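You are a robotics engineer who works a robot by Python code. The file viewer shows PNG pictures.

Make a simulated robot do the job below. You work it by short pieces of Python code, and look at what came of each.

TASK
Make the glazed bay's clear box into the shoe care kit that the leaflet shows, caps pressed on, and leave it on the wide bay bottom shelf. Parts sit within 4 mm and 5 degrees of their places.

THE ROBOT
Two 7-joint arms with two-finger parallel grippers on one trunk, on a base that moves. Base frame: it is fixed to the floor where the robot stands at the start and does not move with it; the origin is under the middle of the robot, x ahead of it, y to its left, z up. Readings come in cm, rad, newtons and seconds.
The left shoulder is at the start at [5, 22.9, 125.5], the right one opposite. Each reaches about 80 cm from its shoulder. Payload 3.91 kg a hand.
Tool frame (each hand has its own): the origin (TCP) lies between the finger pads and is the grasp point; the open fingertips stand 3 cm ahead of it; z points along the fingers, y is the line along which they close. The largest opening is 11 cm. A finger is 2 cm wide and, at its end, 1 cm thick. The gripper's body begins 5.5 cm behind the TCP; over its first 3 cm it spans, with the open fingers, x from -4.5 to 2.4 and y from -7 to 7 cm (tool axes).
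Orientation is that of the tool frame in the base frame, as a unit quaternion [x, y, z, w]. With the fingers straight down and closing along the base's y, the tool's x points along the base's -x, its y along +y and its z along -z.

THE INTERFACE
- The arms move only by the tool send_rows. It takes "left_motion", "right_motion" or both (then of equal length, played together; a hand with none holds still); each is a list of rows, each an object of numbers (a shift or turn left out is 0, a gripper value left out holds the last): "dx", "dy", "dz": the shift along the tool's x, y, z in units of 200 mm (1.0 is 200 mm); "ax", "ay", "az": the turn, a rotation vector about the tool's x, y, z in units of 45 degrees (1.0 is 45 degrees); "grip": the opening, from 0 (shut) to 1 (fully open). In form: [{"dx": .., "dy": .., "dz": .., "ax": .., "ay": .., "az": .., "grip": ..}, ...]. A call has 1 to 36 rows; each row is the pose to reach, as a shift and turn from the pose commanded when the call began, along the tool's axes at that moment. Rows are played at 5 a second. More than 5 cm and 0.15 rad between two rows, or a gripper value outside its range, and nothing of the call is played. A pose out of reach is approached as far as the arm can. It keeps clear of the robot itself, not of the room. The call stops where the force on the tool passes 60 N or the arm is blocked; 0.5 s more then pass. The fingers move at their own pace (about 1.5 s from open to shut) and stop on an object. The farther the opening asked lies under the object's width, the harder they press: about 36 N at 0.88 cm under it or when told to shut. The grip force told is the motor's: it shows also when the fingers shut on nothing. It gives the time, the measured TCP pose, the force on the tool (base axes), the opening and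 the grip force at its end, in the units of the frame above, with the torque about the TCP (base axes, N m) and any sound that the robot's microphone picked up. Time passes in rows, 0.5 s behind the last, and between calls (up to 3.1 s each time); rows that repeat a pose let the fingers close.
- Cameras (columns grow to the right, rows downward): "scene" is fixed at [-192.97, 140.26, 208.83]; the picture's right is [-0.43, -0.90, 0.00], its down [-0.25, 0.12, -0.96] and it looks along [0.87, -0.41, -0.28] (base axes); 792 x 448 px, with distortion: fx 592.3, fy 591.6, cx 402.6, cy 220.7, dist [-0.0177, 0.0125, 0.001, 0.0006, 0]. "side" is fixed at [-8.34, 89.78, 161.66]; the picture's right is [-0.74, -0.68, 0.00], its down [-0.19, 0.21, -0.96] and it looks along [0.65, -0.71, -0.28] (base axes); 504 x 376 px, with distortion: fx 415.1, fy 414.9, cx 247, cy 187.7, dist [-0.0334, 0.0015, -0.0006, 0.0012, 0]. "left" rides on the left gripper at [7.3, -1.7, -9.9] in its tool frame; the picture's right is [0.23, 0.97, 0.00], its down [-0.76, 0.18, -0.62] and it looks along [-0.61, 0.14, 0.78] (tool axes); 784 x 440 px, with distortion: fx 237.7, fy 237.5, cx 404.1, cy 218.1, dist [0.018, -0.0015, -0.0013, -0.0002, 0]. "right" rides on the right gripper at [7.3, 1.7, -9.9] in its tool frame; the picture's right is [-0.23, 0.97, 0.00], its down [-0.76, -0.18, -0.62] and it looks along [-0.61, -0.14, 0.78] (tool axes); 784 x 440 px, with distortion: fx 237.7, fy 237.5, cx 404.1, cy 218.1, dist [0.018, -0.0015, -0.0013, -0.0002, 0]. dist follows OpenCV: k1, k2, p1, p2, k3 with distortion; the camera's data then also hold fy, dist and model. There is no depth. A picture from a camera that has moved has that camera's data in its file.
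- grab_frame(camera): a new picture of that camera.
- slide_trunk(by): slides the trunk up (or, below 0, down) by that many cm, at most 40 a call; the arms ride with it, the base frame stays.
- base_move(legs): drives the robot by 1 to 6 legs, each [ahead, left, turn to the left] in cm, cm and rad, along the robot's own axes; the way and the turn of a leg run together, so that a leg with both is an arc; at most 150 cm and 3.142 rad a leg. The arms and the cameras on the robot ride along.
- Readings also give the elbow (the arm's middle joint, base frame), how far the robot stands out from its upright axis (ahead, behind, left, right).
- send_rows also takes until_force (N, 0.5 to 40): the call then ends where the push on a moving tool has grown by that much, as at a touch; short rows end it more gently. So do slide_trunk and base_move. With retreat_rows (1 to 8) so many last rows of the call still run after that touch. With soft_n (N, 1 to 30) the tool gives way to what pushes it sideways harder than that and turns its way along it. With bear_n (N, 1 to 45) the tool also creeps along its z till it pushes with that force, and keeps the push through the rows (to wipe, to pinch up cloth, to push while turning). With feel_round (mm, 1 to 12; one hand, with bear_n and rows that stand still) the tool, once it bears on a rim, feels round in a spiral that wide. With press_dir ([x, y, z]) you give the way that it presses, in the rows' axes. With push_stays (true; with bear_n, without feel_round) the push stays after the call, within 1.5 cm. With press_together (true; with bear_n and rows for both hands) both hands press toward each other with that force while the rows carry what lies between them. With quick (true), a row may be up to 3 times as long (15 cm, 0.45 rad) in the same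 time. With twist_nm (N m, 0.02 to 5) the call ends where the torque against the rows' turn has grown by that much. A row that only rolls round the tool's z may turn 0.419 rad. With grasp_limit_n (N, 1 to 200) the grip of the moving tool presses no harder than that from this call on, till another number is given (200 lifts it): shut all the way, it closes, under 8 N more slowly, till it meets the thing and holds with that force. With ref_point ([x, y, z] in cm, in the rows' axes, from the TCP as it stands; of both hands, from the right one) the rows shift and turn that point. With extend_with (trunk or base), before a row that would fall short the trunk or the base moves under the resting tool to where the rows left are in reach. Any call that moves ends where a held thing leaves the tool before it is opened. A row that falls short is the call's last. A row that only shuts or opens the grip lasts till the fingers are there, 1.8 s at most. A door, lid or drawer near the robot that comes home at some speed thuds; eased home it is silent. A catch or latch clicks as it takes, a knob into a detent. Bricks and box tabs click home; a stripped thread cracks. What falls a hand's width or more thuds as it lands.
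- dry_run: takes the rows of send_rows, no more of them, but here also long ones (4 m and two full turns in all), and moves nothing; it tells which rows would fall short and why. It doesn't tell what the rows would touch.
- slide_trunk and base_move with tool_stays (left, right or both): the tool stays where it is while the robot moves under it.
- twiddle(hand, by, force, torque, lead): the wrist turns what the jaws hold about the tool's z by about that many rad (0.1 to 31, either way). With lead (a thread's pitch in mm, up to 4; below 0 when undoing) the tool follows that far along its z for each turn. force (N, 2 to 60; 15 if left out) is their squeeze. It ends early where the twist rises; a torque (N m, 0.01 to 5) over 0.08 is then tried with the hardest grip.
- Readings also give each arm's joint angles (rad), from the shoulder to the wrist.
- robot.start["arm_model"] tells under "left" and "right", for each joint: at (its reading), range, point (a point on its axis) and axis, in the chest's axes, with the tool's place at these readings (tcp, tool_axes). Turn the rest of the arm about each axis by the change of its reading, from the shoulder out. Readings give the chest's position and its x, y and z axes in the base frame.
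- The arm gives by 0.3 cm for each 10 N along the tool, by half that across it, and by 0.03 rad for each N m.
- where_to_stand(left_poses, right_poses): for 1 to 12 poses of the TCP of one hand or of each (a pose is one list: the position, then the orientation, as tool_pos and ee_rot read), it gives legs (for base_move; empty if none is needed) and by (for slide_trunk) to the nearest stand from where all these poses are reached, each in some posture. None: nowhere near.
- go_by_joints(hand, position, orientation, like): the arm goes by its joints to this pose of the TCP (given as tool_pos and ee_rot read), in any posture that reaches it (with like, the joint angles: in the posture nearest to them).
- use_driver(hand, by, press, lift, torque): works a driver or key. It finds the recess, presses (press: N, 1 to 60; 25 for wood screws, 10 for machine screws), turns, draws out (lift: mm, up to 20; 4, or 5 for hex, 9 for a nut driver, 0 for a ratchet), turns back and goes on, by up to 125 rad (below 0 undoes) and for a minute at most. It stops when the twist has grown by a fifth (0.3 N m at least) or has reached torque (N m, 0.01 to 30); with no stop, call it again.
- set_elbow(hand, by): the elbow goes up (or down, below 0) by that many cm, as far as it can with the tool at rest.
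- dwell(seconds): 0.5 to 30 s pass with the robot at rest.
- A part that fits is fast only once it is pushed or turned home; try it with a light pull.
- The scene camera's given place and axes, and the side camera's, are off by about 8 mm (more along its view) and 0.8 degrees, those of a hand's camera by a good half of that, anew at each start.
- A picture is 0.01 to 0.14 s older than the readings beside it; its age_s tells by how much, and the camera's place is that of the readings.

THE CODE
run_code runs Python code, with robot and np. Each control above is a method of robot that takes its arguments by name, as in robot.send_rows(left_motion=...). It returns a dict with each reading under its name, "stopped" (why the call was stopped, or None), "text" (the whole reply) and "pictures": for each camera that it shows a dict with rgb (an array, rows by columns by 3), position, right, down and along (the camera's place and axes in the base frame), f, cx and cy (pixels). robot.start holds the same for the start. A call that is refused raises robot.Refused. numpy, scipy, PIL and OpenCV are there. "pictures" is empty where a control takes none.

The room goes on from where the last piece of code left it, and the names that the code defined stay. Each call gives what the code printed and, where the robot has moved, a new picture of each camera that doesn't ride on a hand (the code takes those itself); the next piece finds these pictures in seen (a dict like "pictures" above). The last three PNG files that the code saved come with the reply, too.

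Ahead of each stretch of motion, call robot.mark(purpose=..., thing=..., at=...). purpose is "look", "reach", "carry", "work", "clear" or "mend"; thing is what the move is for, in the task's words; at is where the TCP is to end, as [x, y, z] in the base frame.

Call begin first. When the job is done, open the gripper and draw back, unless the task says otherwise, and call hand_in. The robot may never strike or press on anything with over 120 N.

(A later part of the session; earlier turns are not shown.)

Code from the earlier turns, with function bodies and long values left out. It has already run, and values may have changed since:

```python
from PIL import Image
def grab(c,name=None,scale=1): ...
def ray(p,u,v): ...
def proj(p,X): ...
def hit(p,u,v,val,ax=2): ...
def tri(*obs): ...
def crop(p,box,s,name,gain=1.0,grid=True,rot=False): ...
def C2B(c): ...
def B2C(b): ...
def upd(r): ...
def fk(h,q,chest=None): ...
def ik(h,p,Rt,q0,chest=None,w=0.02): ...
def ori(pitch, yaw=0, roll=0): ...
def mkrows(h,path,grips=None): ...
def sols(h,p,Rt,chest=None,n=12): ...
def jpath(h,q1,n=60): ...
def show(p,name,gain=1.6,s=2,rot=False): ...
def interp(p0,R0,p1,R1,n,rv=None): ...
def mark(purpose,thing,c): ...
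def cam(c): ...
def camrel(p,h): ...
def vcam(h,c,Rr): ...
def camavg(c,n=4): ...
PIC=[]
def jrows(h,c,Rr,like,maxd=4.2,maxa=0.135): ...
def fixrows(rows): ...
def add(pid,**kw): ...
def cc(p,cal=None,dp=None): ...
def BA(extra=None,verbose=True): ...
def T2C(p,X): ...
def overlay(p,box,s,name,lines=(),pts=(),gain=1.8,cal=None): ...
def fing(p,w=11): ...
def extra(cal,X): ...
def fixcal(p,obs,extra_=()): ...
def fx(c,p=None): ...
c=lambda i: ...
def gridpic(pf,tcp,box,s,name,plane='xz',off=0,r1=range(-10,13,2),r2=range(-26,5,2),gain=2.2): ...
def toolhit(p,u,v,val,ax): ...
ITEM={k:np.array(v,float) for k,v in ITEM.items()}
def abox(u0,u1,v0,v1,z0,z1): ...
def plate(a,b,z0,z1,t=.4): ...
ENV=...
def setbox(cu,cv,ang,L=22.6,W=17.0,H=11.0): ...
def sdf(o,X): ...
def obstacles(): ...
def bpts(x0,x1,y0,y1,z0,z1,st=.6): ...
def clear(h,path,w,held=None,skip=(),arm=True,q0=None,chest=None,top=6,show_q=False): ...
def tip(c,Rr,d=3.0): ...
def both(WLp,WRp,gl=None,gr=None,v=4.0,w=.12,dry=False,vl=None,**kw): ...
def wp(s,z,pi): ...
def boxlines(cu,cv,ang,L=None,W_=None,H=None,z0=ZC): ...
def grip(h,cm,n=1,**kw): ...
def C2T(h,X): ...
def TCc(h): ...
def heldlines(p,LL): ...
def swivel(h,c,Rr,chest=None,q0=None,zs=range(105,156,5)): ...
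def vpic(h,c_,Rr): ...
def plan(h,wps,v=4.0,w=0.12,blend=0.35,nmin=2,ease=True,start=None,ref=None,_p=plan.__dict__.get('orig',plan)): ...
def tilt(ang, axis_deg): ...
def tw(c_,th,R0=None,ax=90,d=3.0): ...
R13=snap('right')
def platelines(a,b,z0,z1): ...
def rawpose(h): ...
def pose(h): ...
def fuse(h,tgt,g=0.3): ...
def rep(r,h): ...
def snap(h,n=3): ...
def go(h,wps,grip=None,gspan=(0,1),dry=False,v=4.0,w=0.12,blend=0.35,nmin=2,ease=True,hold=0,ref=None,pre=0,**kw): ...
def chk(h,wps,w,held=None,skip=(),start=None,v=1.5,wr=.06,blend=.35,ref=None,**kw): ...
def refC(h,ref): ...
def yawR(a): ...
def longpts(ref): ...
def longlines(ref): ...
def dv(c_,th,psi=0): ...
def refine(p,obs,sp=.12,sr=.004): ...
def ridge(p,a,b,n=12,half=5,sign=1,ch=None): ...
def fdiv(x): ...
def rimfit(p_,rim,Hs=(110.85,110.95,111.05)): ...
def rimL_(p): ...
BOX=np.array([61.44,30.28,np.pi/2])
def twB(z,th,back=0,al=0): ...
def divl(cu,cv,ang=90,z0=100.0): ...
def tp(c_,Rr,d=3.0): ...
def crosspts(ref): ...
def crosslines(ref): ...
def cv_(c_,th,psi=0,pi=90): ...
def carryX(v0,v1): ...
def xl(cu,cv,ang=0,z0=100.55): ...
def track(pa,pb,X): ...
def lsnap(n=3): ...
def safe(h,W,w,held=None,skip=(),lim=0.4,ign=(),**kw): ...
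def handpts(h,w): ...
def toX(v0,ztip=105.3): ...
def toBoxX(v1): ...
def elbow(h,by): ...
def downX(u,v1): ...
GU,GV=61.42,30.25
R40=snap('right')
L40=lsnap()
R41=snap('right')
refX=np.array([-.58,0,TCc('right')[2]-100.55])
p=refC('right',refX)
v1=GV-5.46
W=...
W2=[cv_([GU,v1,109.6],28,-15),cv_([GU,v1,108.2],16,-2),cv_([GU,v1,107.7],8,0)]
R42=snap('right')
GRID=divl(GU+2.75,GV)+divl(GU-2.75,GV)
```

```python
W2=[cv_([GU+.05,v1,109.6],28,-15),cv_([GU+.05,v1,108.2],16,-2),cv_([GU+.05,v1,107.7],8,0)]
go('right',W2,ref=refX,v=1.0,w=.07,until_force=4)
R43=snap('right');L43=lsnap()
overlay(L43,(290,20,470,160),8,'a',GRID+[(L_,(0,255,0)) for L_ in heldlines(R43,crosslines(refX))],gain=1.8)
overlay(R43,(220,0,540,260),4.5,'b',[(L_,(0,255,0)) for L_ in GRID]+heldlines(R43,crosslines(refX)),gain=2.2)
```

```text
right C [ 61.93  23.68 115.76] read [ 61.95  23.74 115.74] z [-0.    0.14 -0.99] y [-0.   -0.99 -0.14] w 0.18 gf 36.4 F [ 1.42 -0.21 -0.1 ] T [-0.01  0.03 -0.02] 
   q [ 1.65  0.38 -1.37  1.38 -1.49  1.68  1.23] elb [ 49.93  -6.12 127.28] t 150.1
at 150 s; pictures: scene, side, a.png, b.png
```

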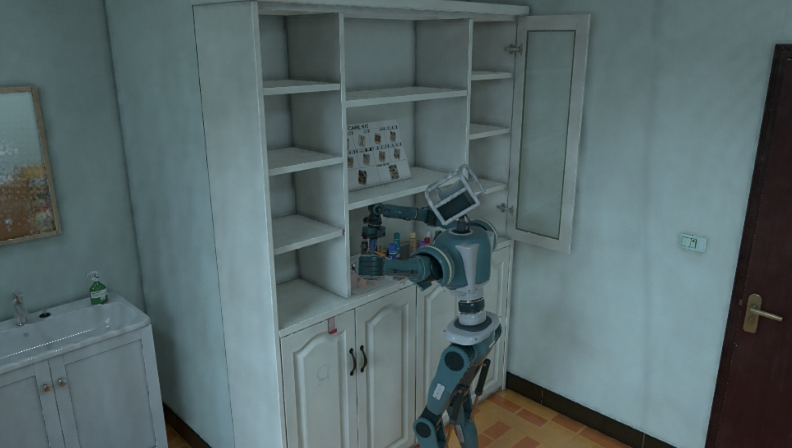

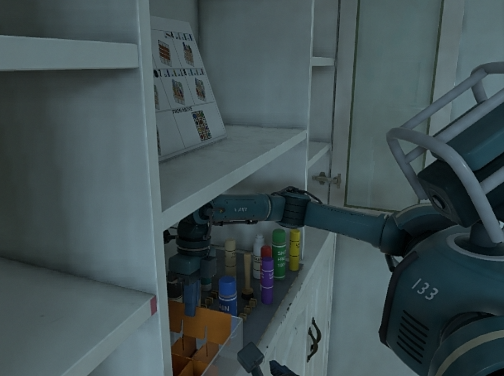

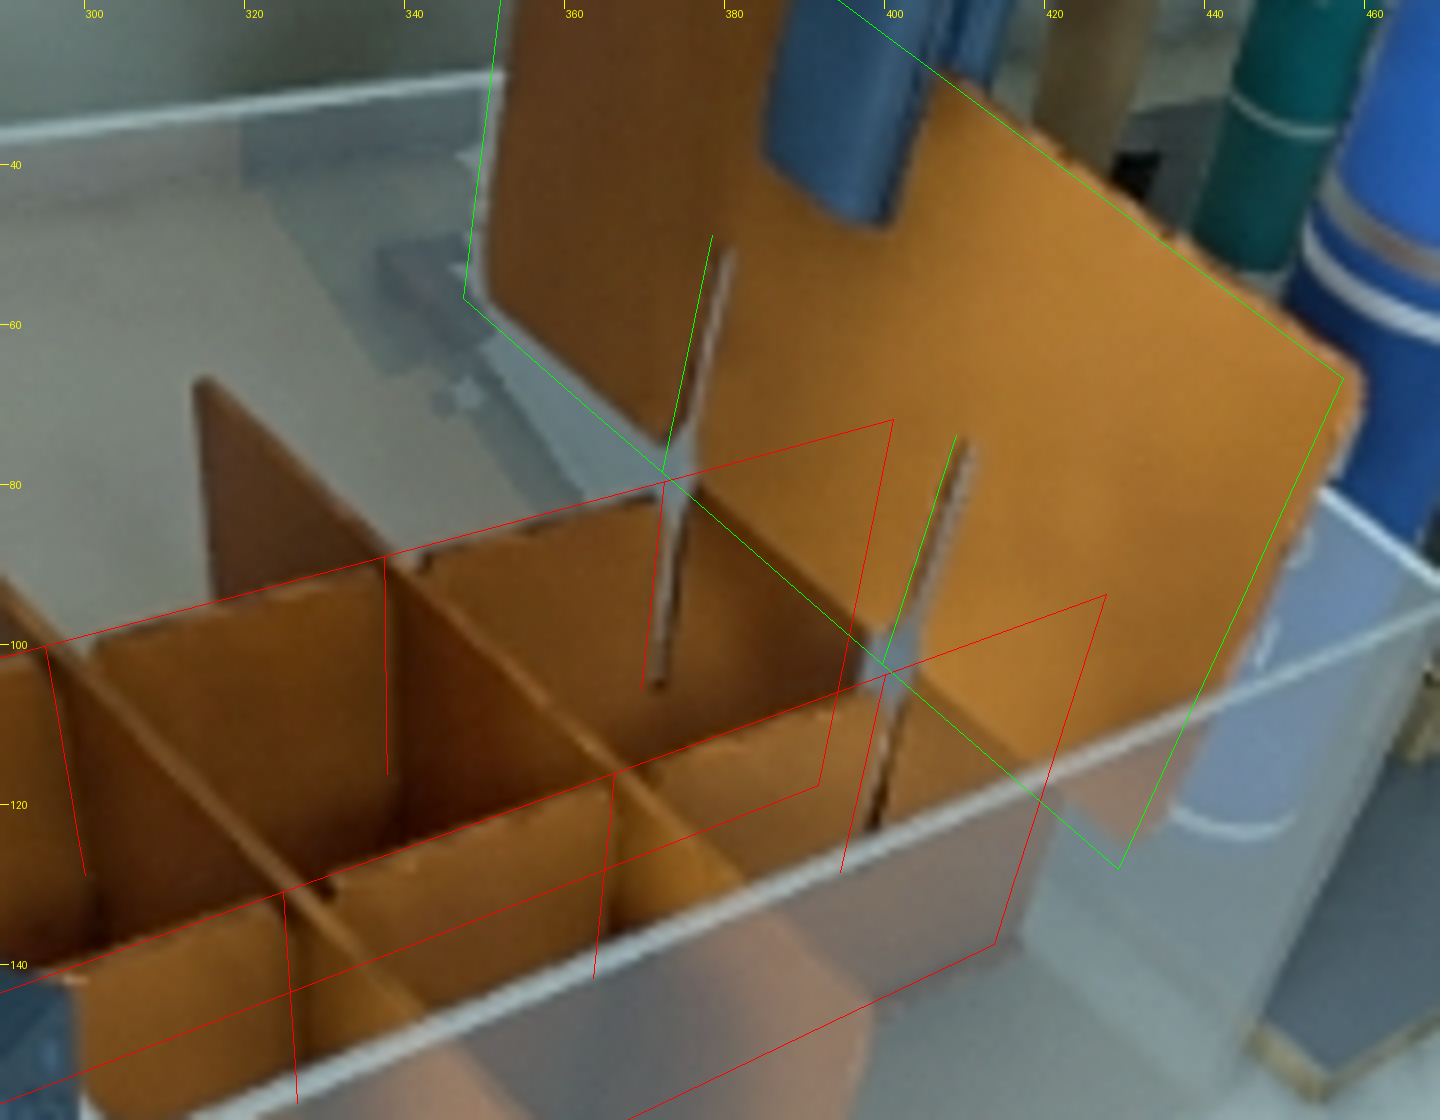

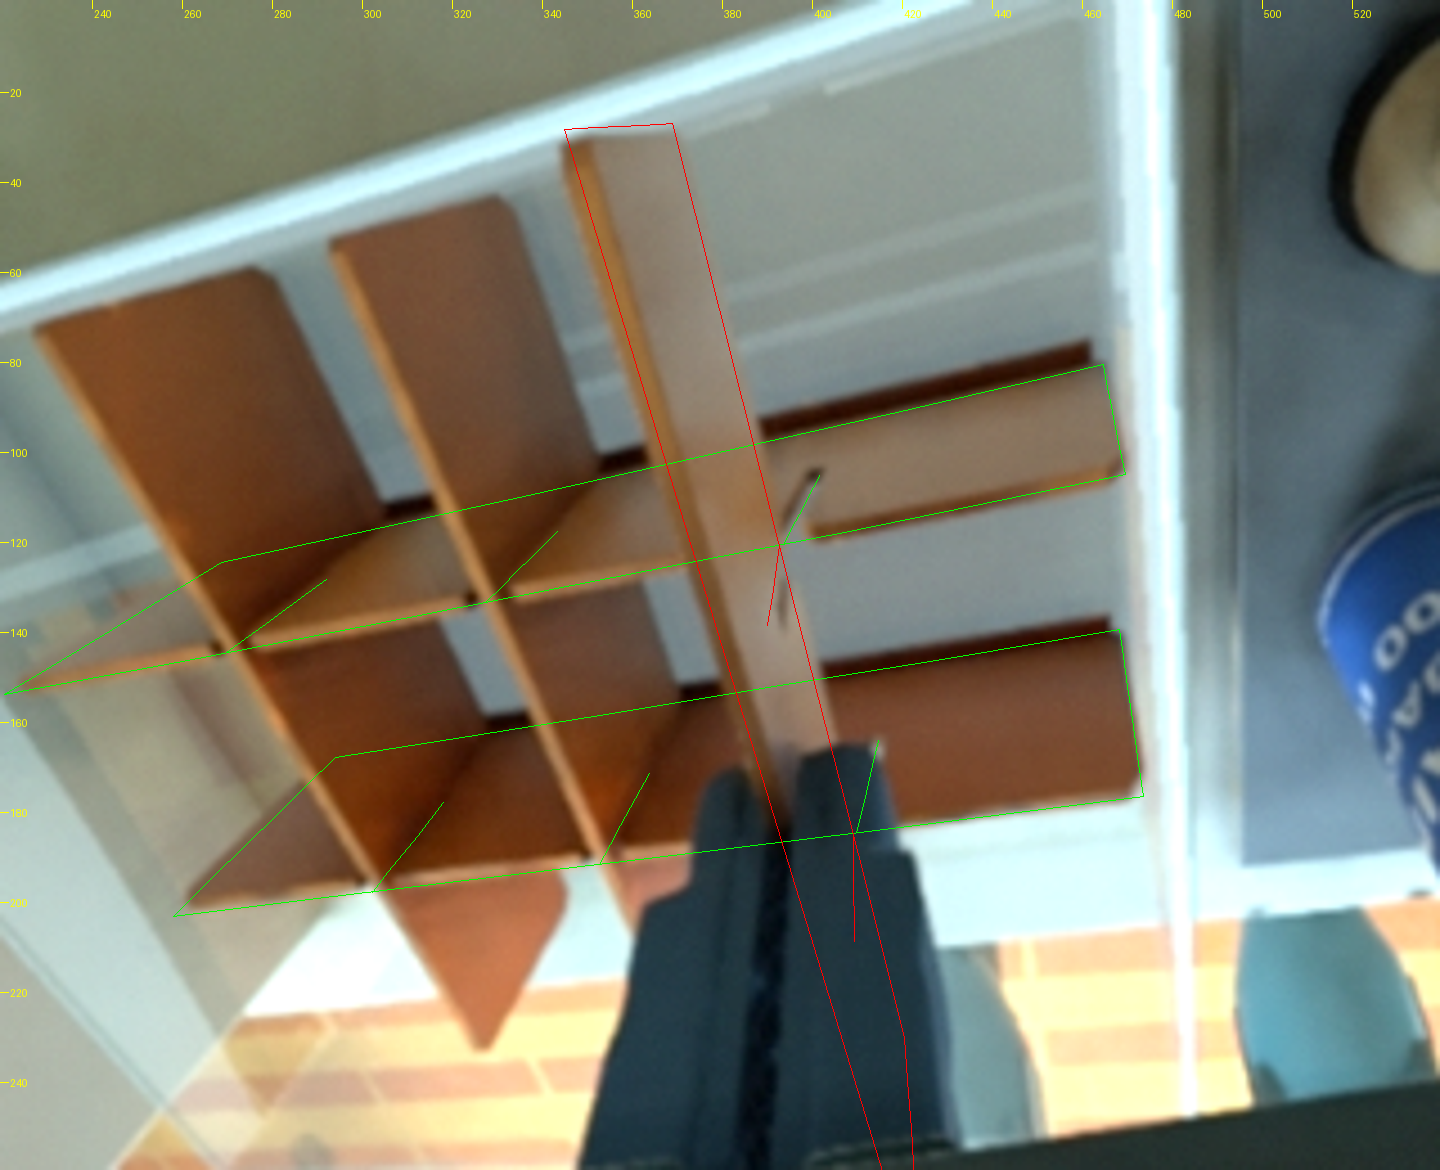

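```python
p=refC('right',refX);u_,v_=p[0]+.05,p[1]+.02
r=go('right',[cv_([u_,v_,107.1],3),cv_([u_,v_,106.4],0),cv_([u_,v_,100.9],0)],ref=refX,v=.45,w=.05,until_force=4,blend=.2)
if not r['stopped']: go('right',[cv_([u_,v_,99.7],0)],ref=refX,v=.2,ease=False,until_force=5)
print(refC('right',refX))
R44=snap('right');L44=lsnap()
overlay(L44,(200,10,480,240),5,'a',gain=1.8)
overlay(R44,(0,0,784,300),2,'b',gain=1.8)
```

```text
right C [ 61.99  24.85 109.11] read [ 62.    24.89 109.28] z [-0.  0. -1.] y [ 0. -1. -0.] w 0.18 gf 36.1 F [-0.32  0.01 -0.8 ] T [ 0.02 -0.02 -0.01] 
   q [ 1.58  0.29 -1.48  1.32 -1.58  1.67  1.24] elb [ 50.37  -2.65 125.18] t 153.9
right C [ 61.95  24.85 108.62] read [ 61.88  24.84 108.62] z [-0.  0. -1.] y [ 0. -1. -0.] w 0.18 gf 36.2 F [0.83 0.22 1.  ] T [-0.03 -0.02  0.01] 
   q [ 1.57  0.3  -1.48  1.32 -1.59  1.66  1.24] elb [ 50.33  -3.03 125.09] t 155.6
  >> stopped in row 6 (right hand): the force on the tool changed by as much as was asked; the commanded pose now lies on the row's line, as far along as the tool got
[ 61.49  24.85 100.48]
at 156 s; pictures: scene, side, a.png, b.png
```

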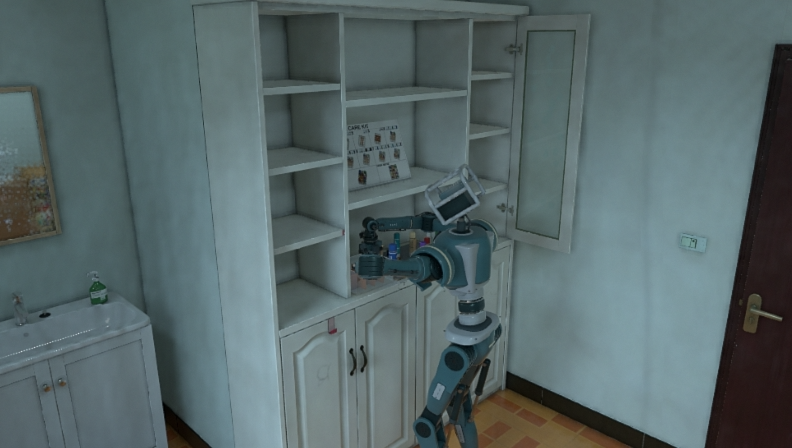

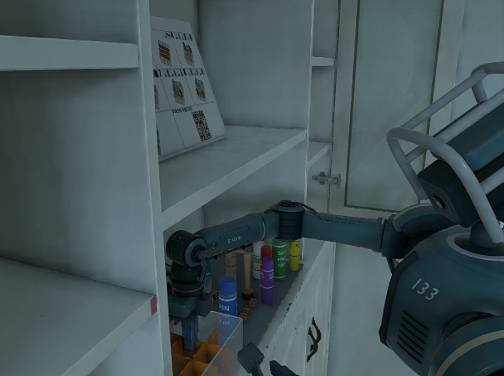

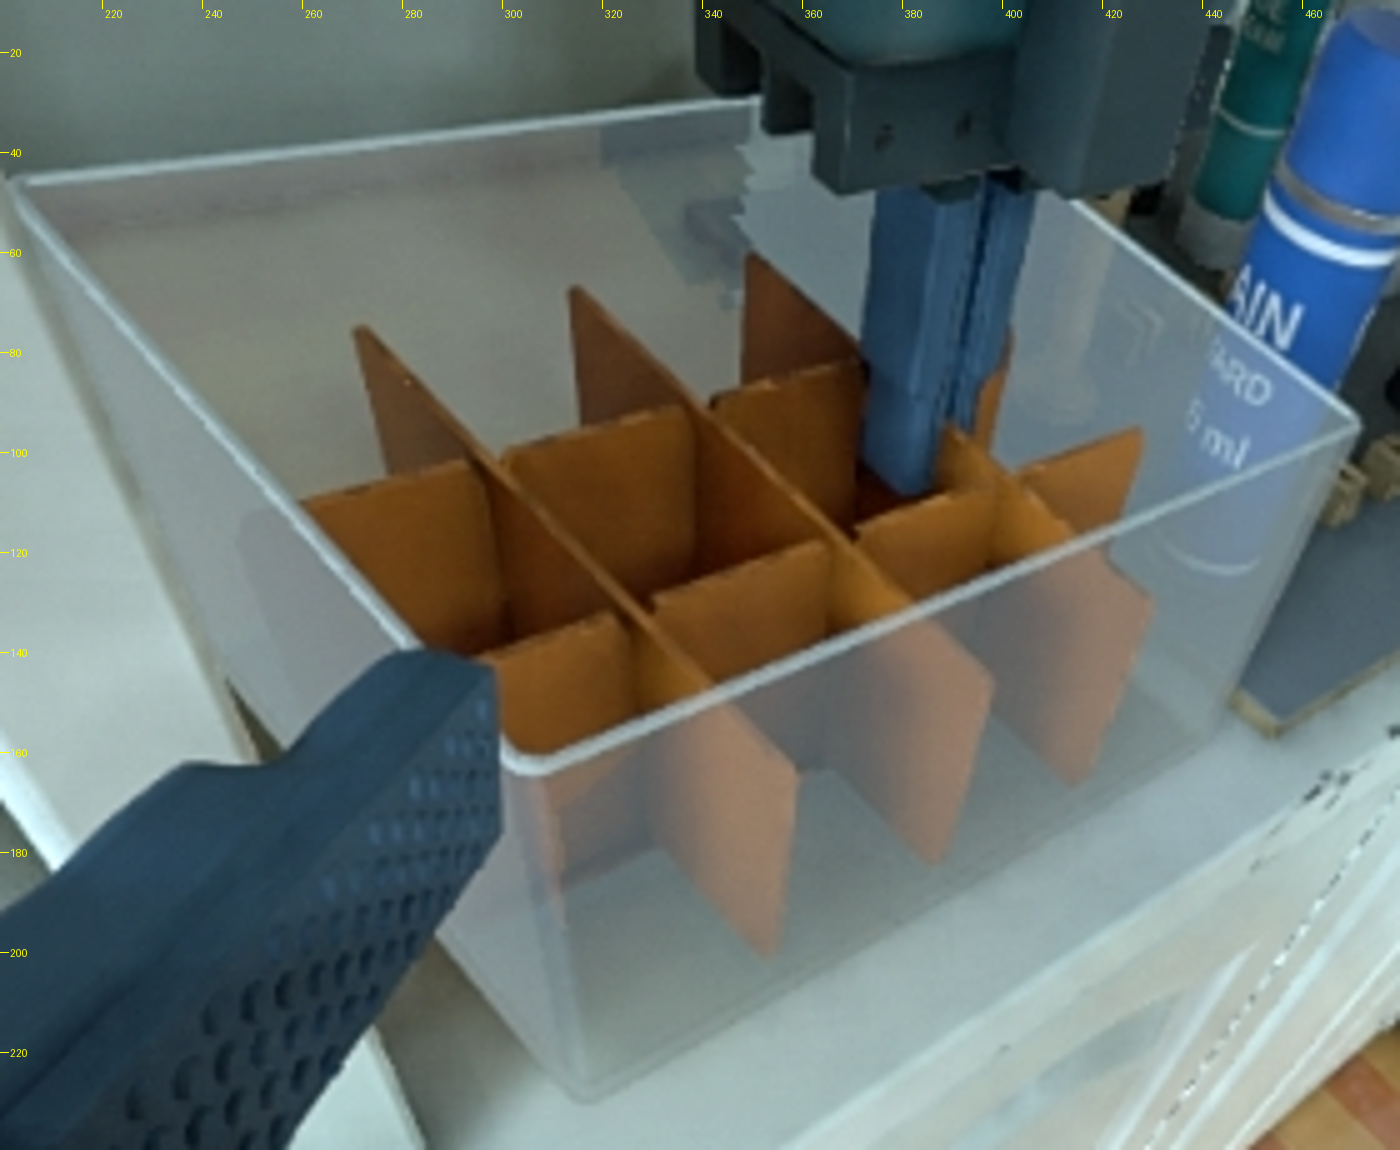

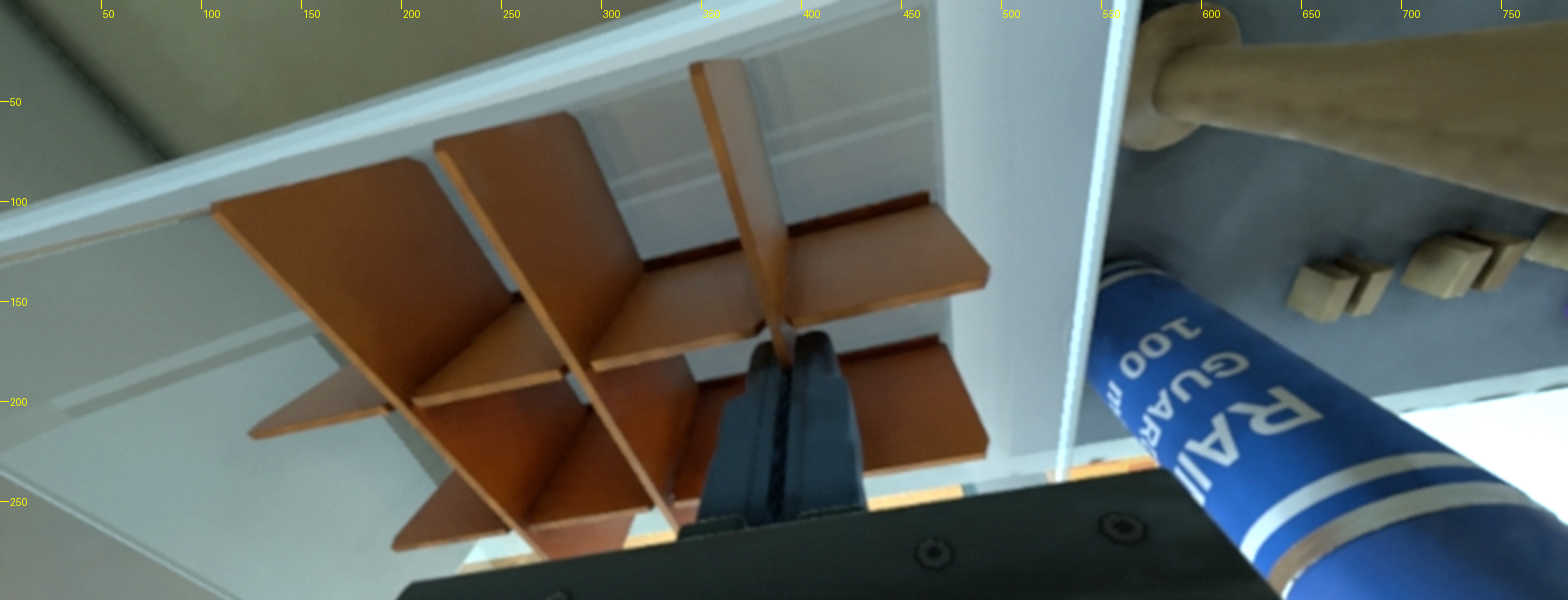

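```python
def orange(p): a=p['rgb'].astype(np.float32);return a[...,0]
kR=cc(R44)
rimR={'right':ridge(R44,(562,15),(531,225),half=6),'left':ridge(R44,(5,236),(105,292),half=4),'far':ridge(R44,(10,116),(370,8),half=6)}
rimfit(R44,rimR,(110.7,110.85,111.0))
for z in(107.3,107.5):
    print(z,[hit(kR,*uv,z)[:2] for uv in[(198,201),(288,183.5),(388.5,161),(257,264),(331,252.5),(106,103),(219,73),(348,32.5),(125,217.5),(494,139),(196,274),(494,225)]])
kL=cc(L44)
rimfit(L44,{'far':ridge(L44,(215,44.5),(335,31),half=3),'right':ridge(L44,(425,57),(450,77),half=3),'near':ridge(L44,(315,159),(455,100),half=3),'left':ridge(L44,(210,56),(272,128),half=3)},(110.85,110.95,111.05))
for z in(107.3,107.5):
    print(z,[hit(kL,*uv,z)[:2] for uv in[(297.2,101.7),(326.6,132),(339.5,90.5),(367,117),(400.5,105),(271.5,74.5),(314.5,66.7),(359,163),(397.5,144.5)]])
```

```text
110.7 right 19.10 (0.30 deg, sd 0.00) | left 40.62 (10.20 deg, sd 0.16) | far 69.71 (-0.17 deg, sd 0.00)
110.85 right 19.17 (0.30 deg, sd 0.00) | left 40.24 (10.20 deg, sd 0.16) | far 69.70 (-0.17 deg, sd 0.00)
111.0 right 19.24 (0.30 deg, sd 0.00) | left 39.86 (10.20 deg, sd 0.15) | far 69.69 (-0.17 deg, sd 0.00)
107.3 [array([64.32, 35.78]), array([64.25, 30.28]), array([64.3 , 24.72]), array([58.82, 35.84]), array([58.78, 30.28]), array([69.45, 35.69]), array([69.38, 30.27]), array([69.43, 24.81]), array([64.23, 40.82]), array([64.25, 19.65]), array([58.82, 40.83]), array([58.86, 19.63])]
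107.5 [array([64.41, 35.54]), array([64.34, 30.14]), array([64.39, 24.69]), array([59.01, 35.6 ]), array([58.96, 30.14]), array([69.44, 35.45]), array([69.37, 30.13]), array([69.43, 24.77]), array([64.32, 40.49]), array([64.34, 19.7 ]), array([59.01, 40.5 ]), array([59.05, 19.69])]
110.85 far 69.52 (0.29 deg, sd 0.01) | right 19.07 (0.09 deg, sd 0.01) | near 52.83 (0.18 deg, sd 0.00) | left 41.22 (-0.04 deg, sd 0.00)
110.95 far 69.32 (0.29 deg, sd 0.01) | right 19.26 (0.09 deg, sd 0.01) | near 52.75 (0.18 deg, sd 0.00) | left 41.26 (-0.04 deg, sd 0.00)
111.05 far 69.12 (0.29 deg, sd 0.01) | right 19.46 (0.09 deg, sd 0.01) | near 52.66 (0.18 deg, sd 0.00) | left 41.30 (-0.04 deg, sd 0.00)
107.3 [array([64.2, 35.5]), array([58.72, 35.5 ]), array([64.18, 29.97]), array([58.77, 30.04]), array([58.73, 24.59]), array([69.58, 35.44]), array([69.48, 29.94]), array([53.51, 35.3 ]), array([53.53, 29.91])]
107.5 [array([63.94, 35.63]), array([58.52, 35.63]), array([63.91, 30.16]), array([58.57, 30.23]), array([58.53, 24.84]), array([69.26, 35.57]), array([69.15, 30.13]), array([53.36, 35.43]), array([53.39, 30.1 ])]
at 156 s; pictures: none, as the robot has not moved
```

```python
def profile(p,uv,box,s,name,zs,rs=(),gain=2.2):
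    from PIL import ImageDraw
    crop(p,box,s,name,gain,False);im=Image.open(name+'.png');d=ImageDraw.Draw(im);c_=cc(p)
    e=np.array(uv[:2])-c_['position'][:2];e/=np.linalg.norm(e);n=np.array([-e[1],e[0]])
    f=lambda X:(proj(c_,X)[0]-box[:2]+.5)*s
    for z in zs:
        for r_ in(-2,-1.5,-1,0,1,1.5,2):
            x,y=f([*(uv[:2]+n*r_),z]);d.ellipse([x-1.5,y-1.5,x+1.5,y+1.5],fill=(255,0,0) if r_%1==0 else (255,255,0))
        x,y=f([*(uv[:2]-n*2.2),z]);d.text((x,y-5),str(z),fill=(255,255,0))
    im.save(name+'.png')
profile(R13,ITEM['white'],(205,85,335,175),10,'a',range(108,115))
profile(PIC[7],ITEM['brown'],(380,45,425,115),16,'b',range(108,115))
profile(PIC[7],ITEM['capW'],(415,105,450,142),22,'c',range(100,105),gain=2.8)
```

```text
at 156 s; pictures: a.png, b.png, c.png
```

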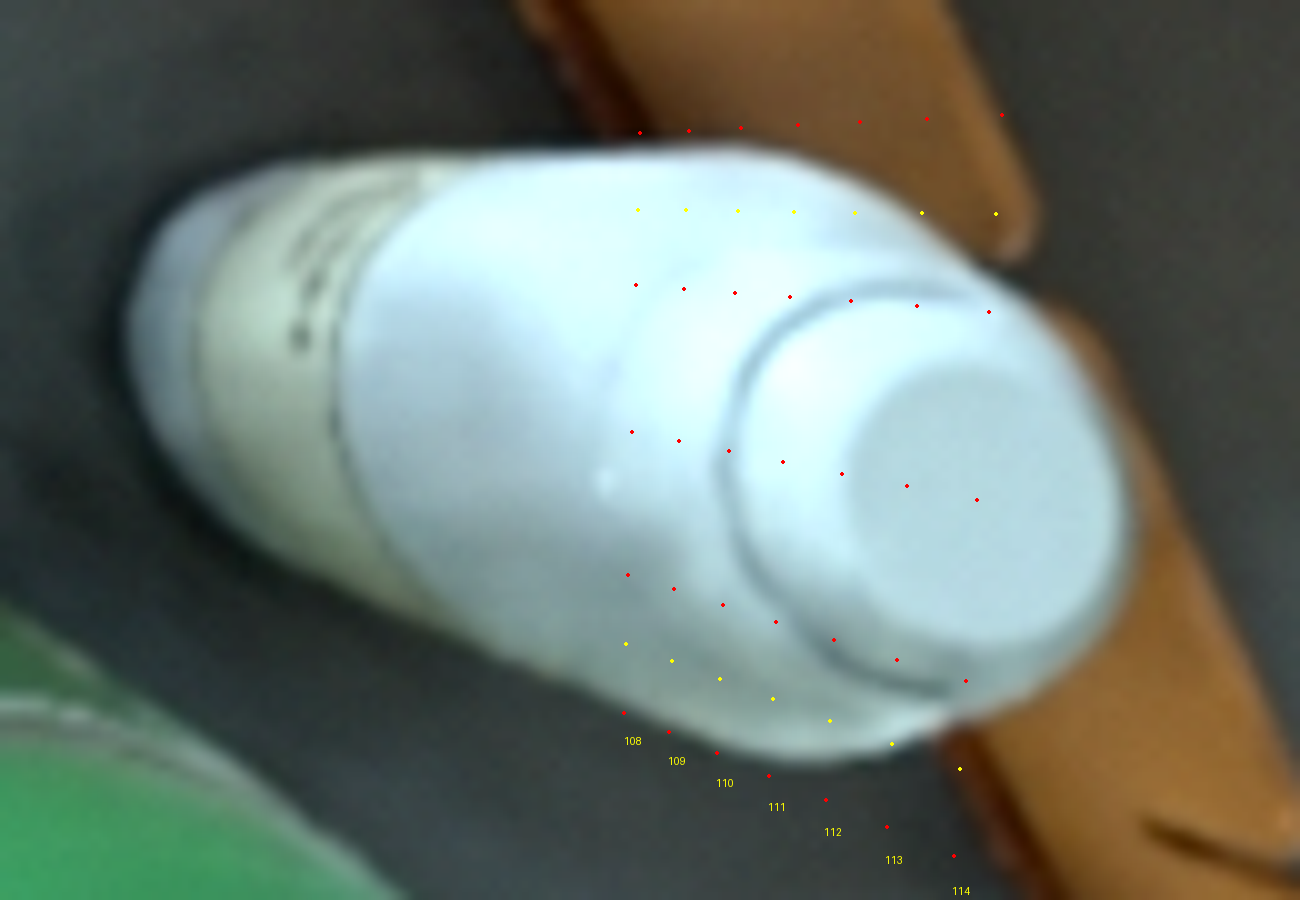

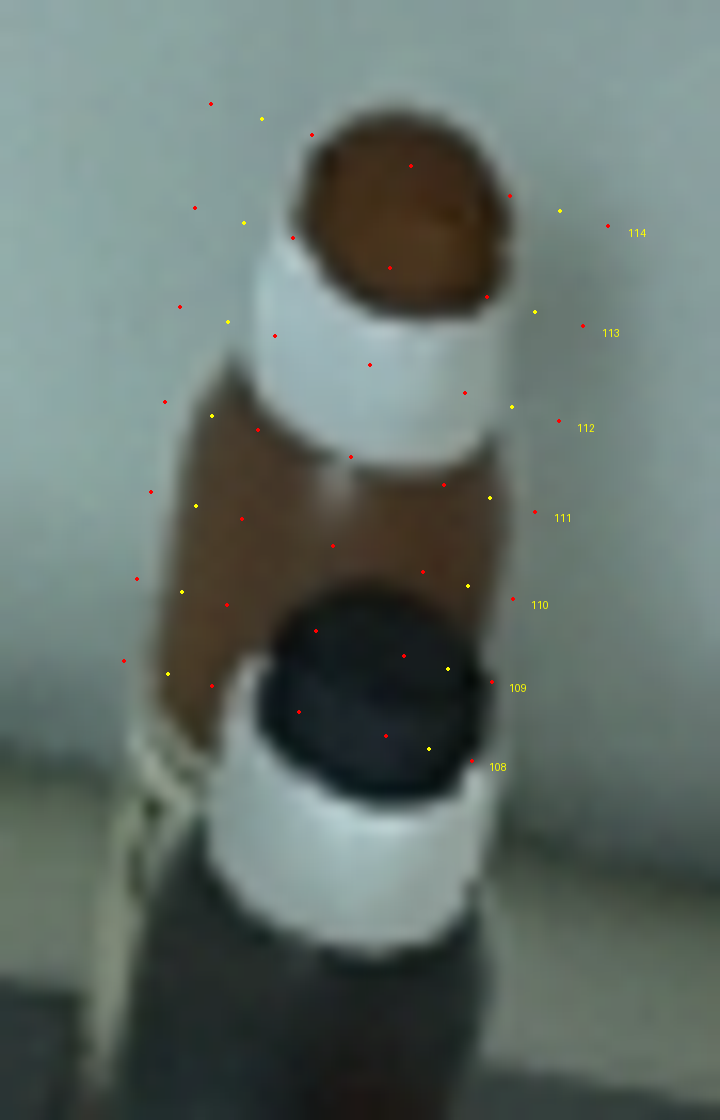

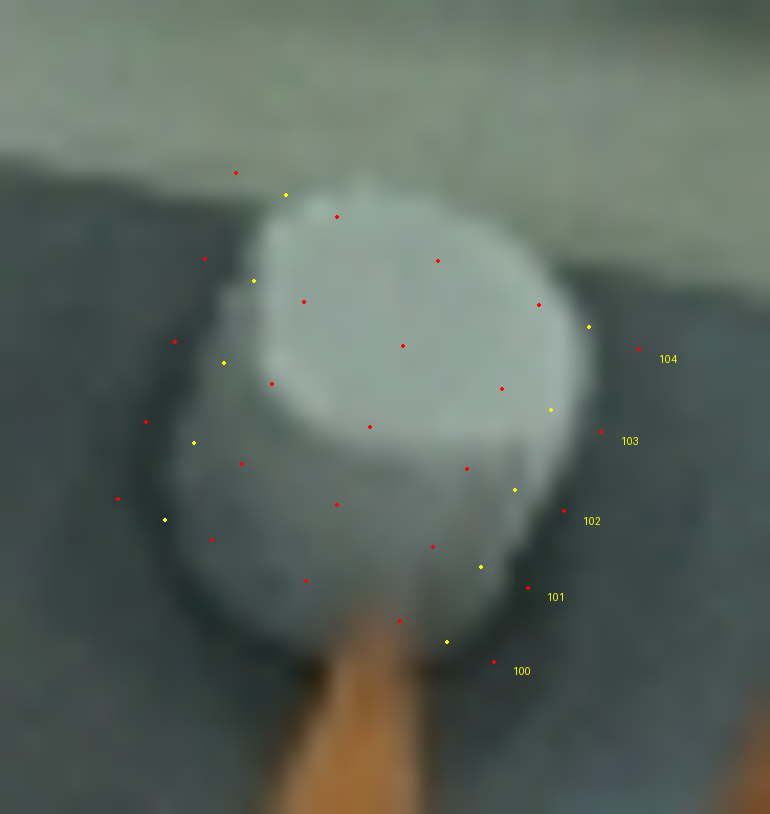

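```python
s=fx('side'); Image.fromarray(s['rgb']).resize((1008,752),Image.BICUBIC).save('side.png')
p=lsnap(); Image.fromarray(p['rgb']).resize((1568,880),Image.BICUBIC).save('l.png')
p=snap('right'); Image.fromarray(p['rgb']).resize((1568,880),Image.BICUBIC).save('r.png')
```

```text
at 156 s; pictures: side.png, l.png, r.png
```

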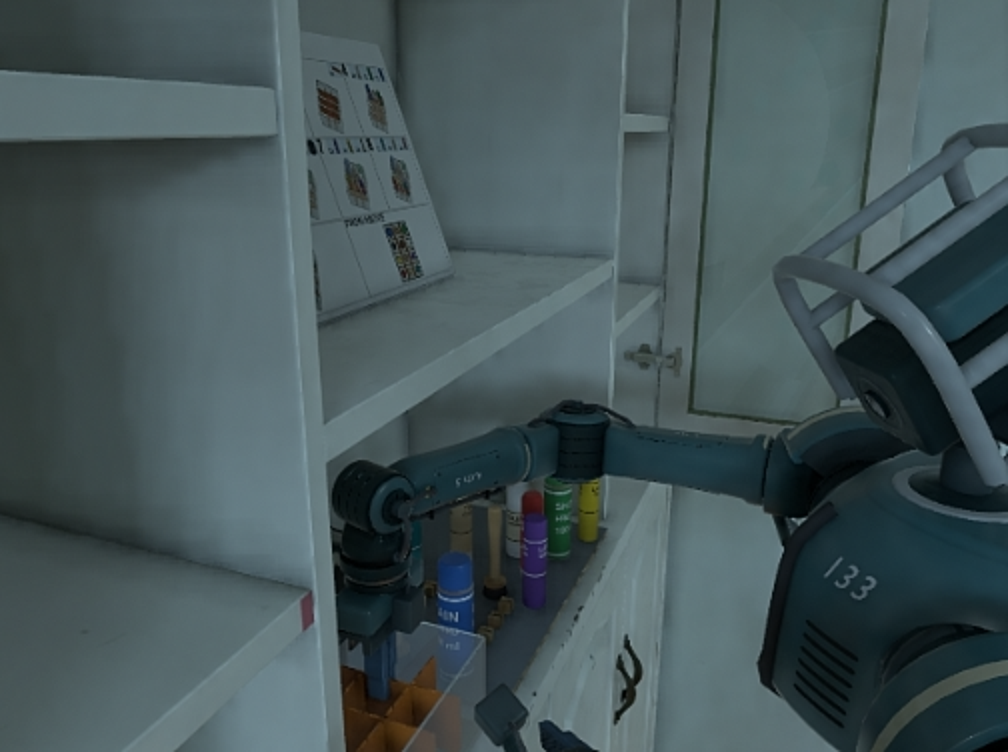

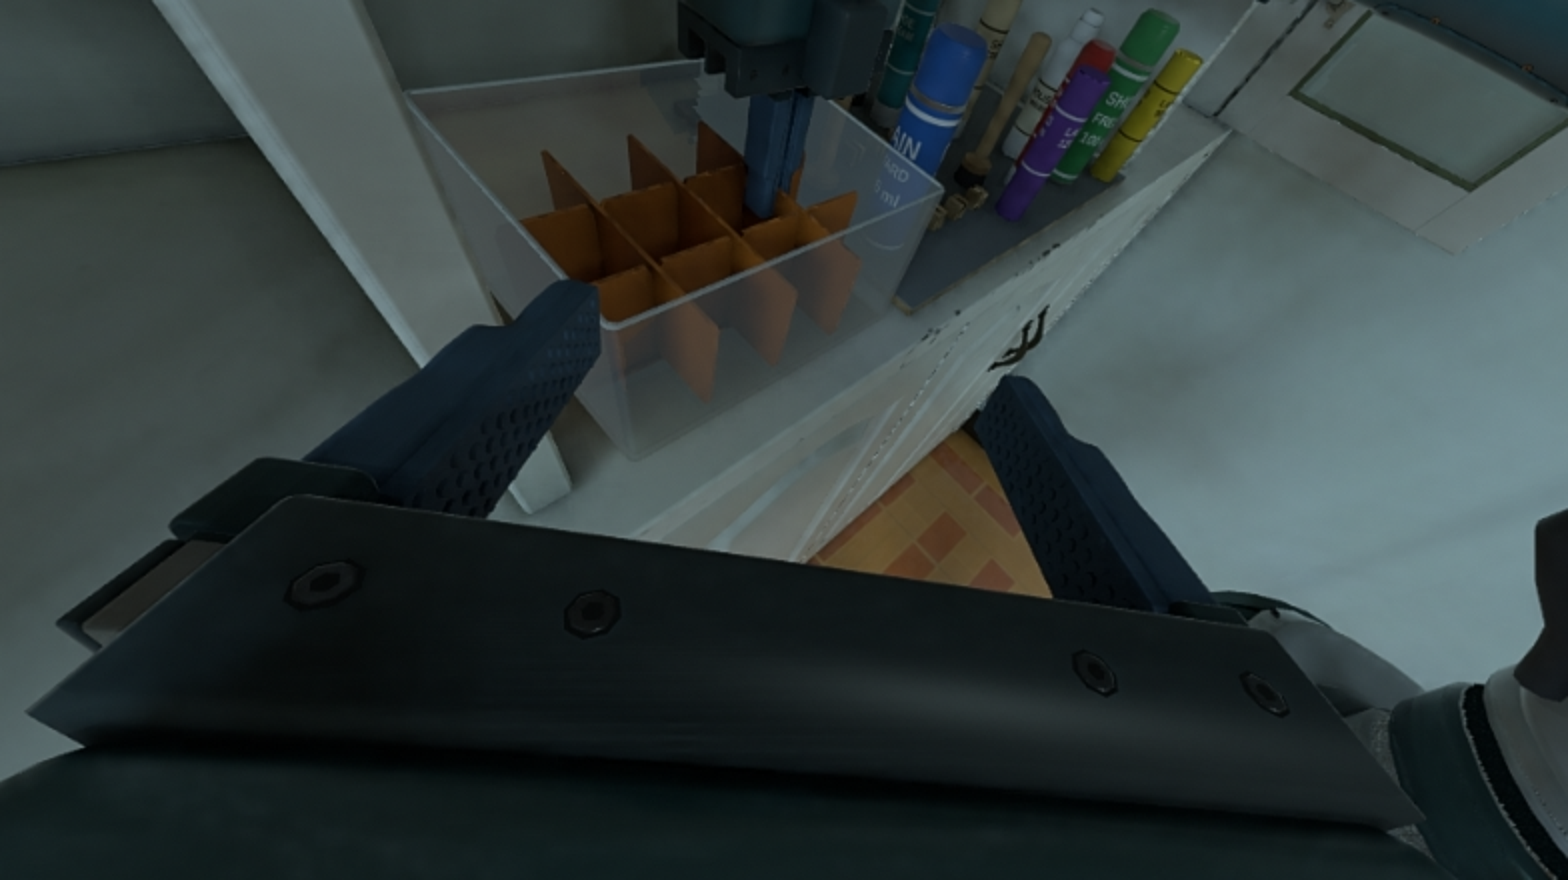

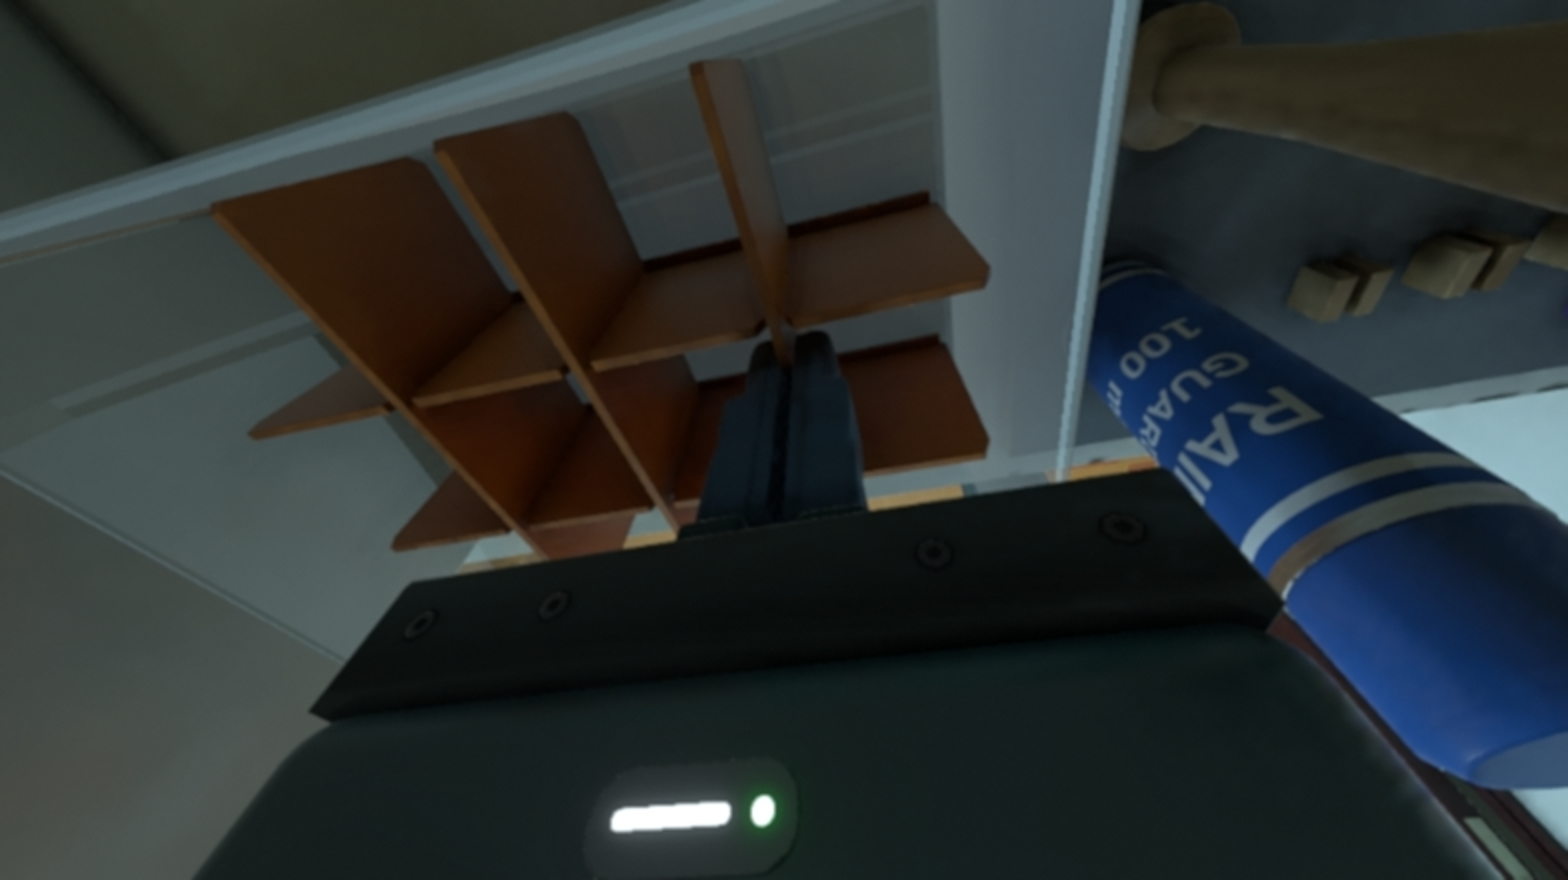

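```python
ENV['X3']=('box',np.array([GU,GV-5.46,103.7]),np.array([8.05,.15,3.7]),0.0)
GD=2.1;REF=np.array([0,0,GD])
b1=ITEM['brush1']
for yw in (75,90):
    G=np.array([b1[0],b1[1],112.5]);fw=np.array([np.cos(np.radians(yw)),np.sin(np.radians(yw)),0])
    W=[(np.array([61.95,24.85,110.2]),ori(90,0)),(np.array([62.2,24.0,114.2]),ori(66,5)),(np.array([64,19.5,118.3]),ori(45,yw*.5)),(G+[0,0,4.5]-0*fw,ori(32,yw-5)),(G,ori(30,yw))]
    chk('right',W,4.0,ref=REF,top=10,skip=('X3',))
```

```text
  clear: finger-LA 0.9@0, finger-brush1 1.0@33, finger-blue 1.6@32, wrist-shelf 1.8@10, finger-box1 2.0@0, forearm-shelf 2.2@10, finger-LB 2.2@0, finger-X2 2.2@0, finger-black 2.3@35, rail-blue 2.7@35 | ik 0.00 [ 1.26  1.08 -1.22  1.74 -1.1   0.77 -0.7 ]
  clear: forearm-green 0.9@39, finger-LA 0.9@0, finger-brush1 1.0@37, wrist-shelf 1.8@11, finger-box1 2.0@0, finger-black 2.1@39, finger-blue 2.2@37, forearm-shelf 2.2@10, finger-black_n 2.2@39, finger-LB 2.2@0 | ik 0.00 [ 1.22  0.96 -1.11  1.51 -0.93  1.07 -1.03]
at 156 s; pictures: none, as the robot has not moved
```

```python
def fwd(yw): return np.array([np.cos(np.radians(yw)),np.sin(np.radians(yw)),0.])
def Gp(G,Rr): return tip(G,Rr,GD)
yw=75;G=np.array([b1[0],b1[1],112.5])
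mark('clear','divider',[61.95,24.85,112.3])
grip('right',1.7)
W=[(np.array([61.95,24.85,110.2]),ori(90,0)),(np.array([62.2,24.0,114.2]),ori(66,5)),(np.array([64,19.5,118.3]),ori(45,yw*.5)),(G+[0,0,4.5],ori(32,yw-5)),(G,ori(30,yw))]
safe('right',W,4.0,ref=REF,skip=('X3',))
mark('reach','brush',Gp(G,ori(30,yw)))
go('right',W,grip=4.0,gspan=(.25,1),ref=REF,v=3.0,w=.12)
print(refC('right',REF))
p=snap('right');pl=lsnap()
def ring(c,r,n=24): 
    a=np.linspace(0,2*np.pi,n+1);return np.stack([c[0]+r*np.cos(a),c[1]+r*np.sin(a),np.full(n+1,c[2])],1)
overlay(p,(280,60,520,330),4,'r',lines=[ring([b1[0],b1[1],113.2],.95),ring([b1[0],b1[1],104],1.7)],gain=2)
show(pl,'l')
```

```text
right C [ 61.95  24.85 108.62] read [ 61.87  24.86 108.61] z [-0.  0. -1.] y [ 0. -1. -0.] w 1.68 gf 0.1 F [-0.97  1.11  0.1 ] T [-0.   -0.04 -0.02] 
   q [ 1.57  0.3  -1.48  1.32 -1.59  1.66  1.24] elb [ 50.33  -3.03 125.09] t 156.2
  clear: finger-LA 0.9@0, finger-brush1 1.0@33, finger-blue 1.6@32, wrist-shelf 1.8@10, finger-box1 2.0@0, forearm-shelf 2.2@10, finger-LB 2.2@0, finger-X2 2.2@0, finger-black 2.3@35, rail-blue 2.7@35, finger-black_n 2.7@33, forearm-green 2.9@35 | ik 0.00 [ 1.26  1.08 -1.22  1.74 -1.1   0.77 -0.71]
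 | ik 0.00 [ 1.26  1.08 -1.22  1.74 -1.1   0.77 -0.71]
right C [ 65.81  12.02 113.56] read [ 65.81  11.89 113.59] z [ 0.23  0.84 -0.5 ] y [ 0.97 -0.26  0.  ] w 3.99 gf 0.0 F [-0.34 -0.62  0.9 ] T [0.   0.01 0.01] 
   q [ 1.26  1.08 -1.23  1.74 -1.1   0.76 -0.71] elb [ 40.01 -24.71 120.77] t 160.3
[ 66.28  13.77 112.51]
at 160 s; pictures: scene, side, r.png, l.png
```

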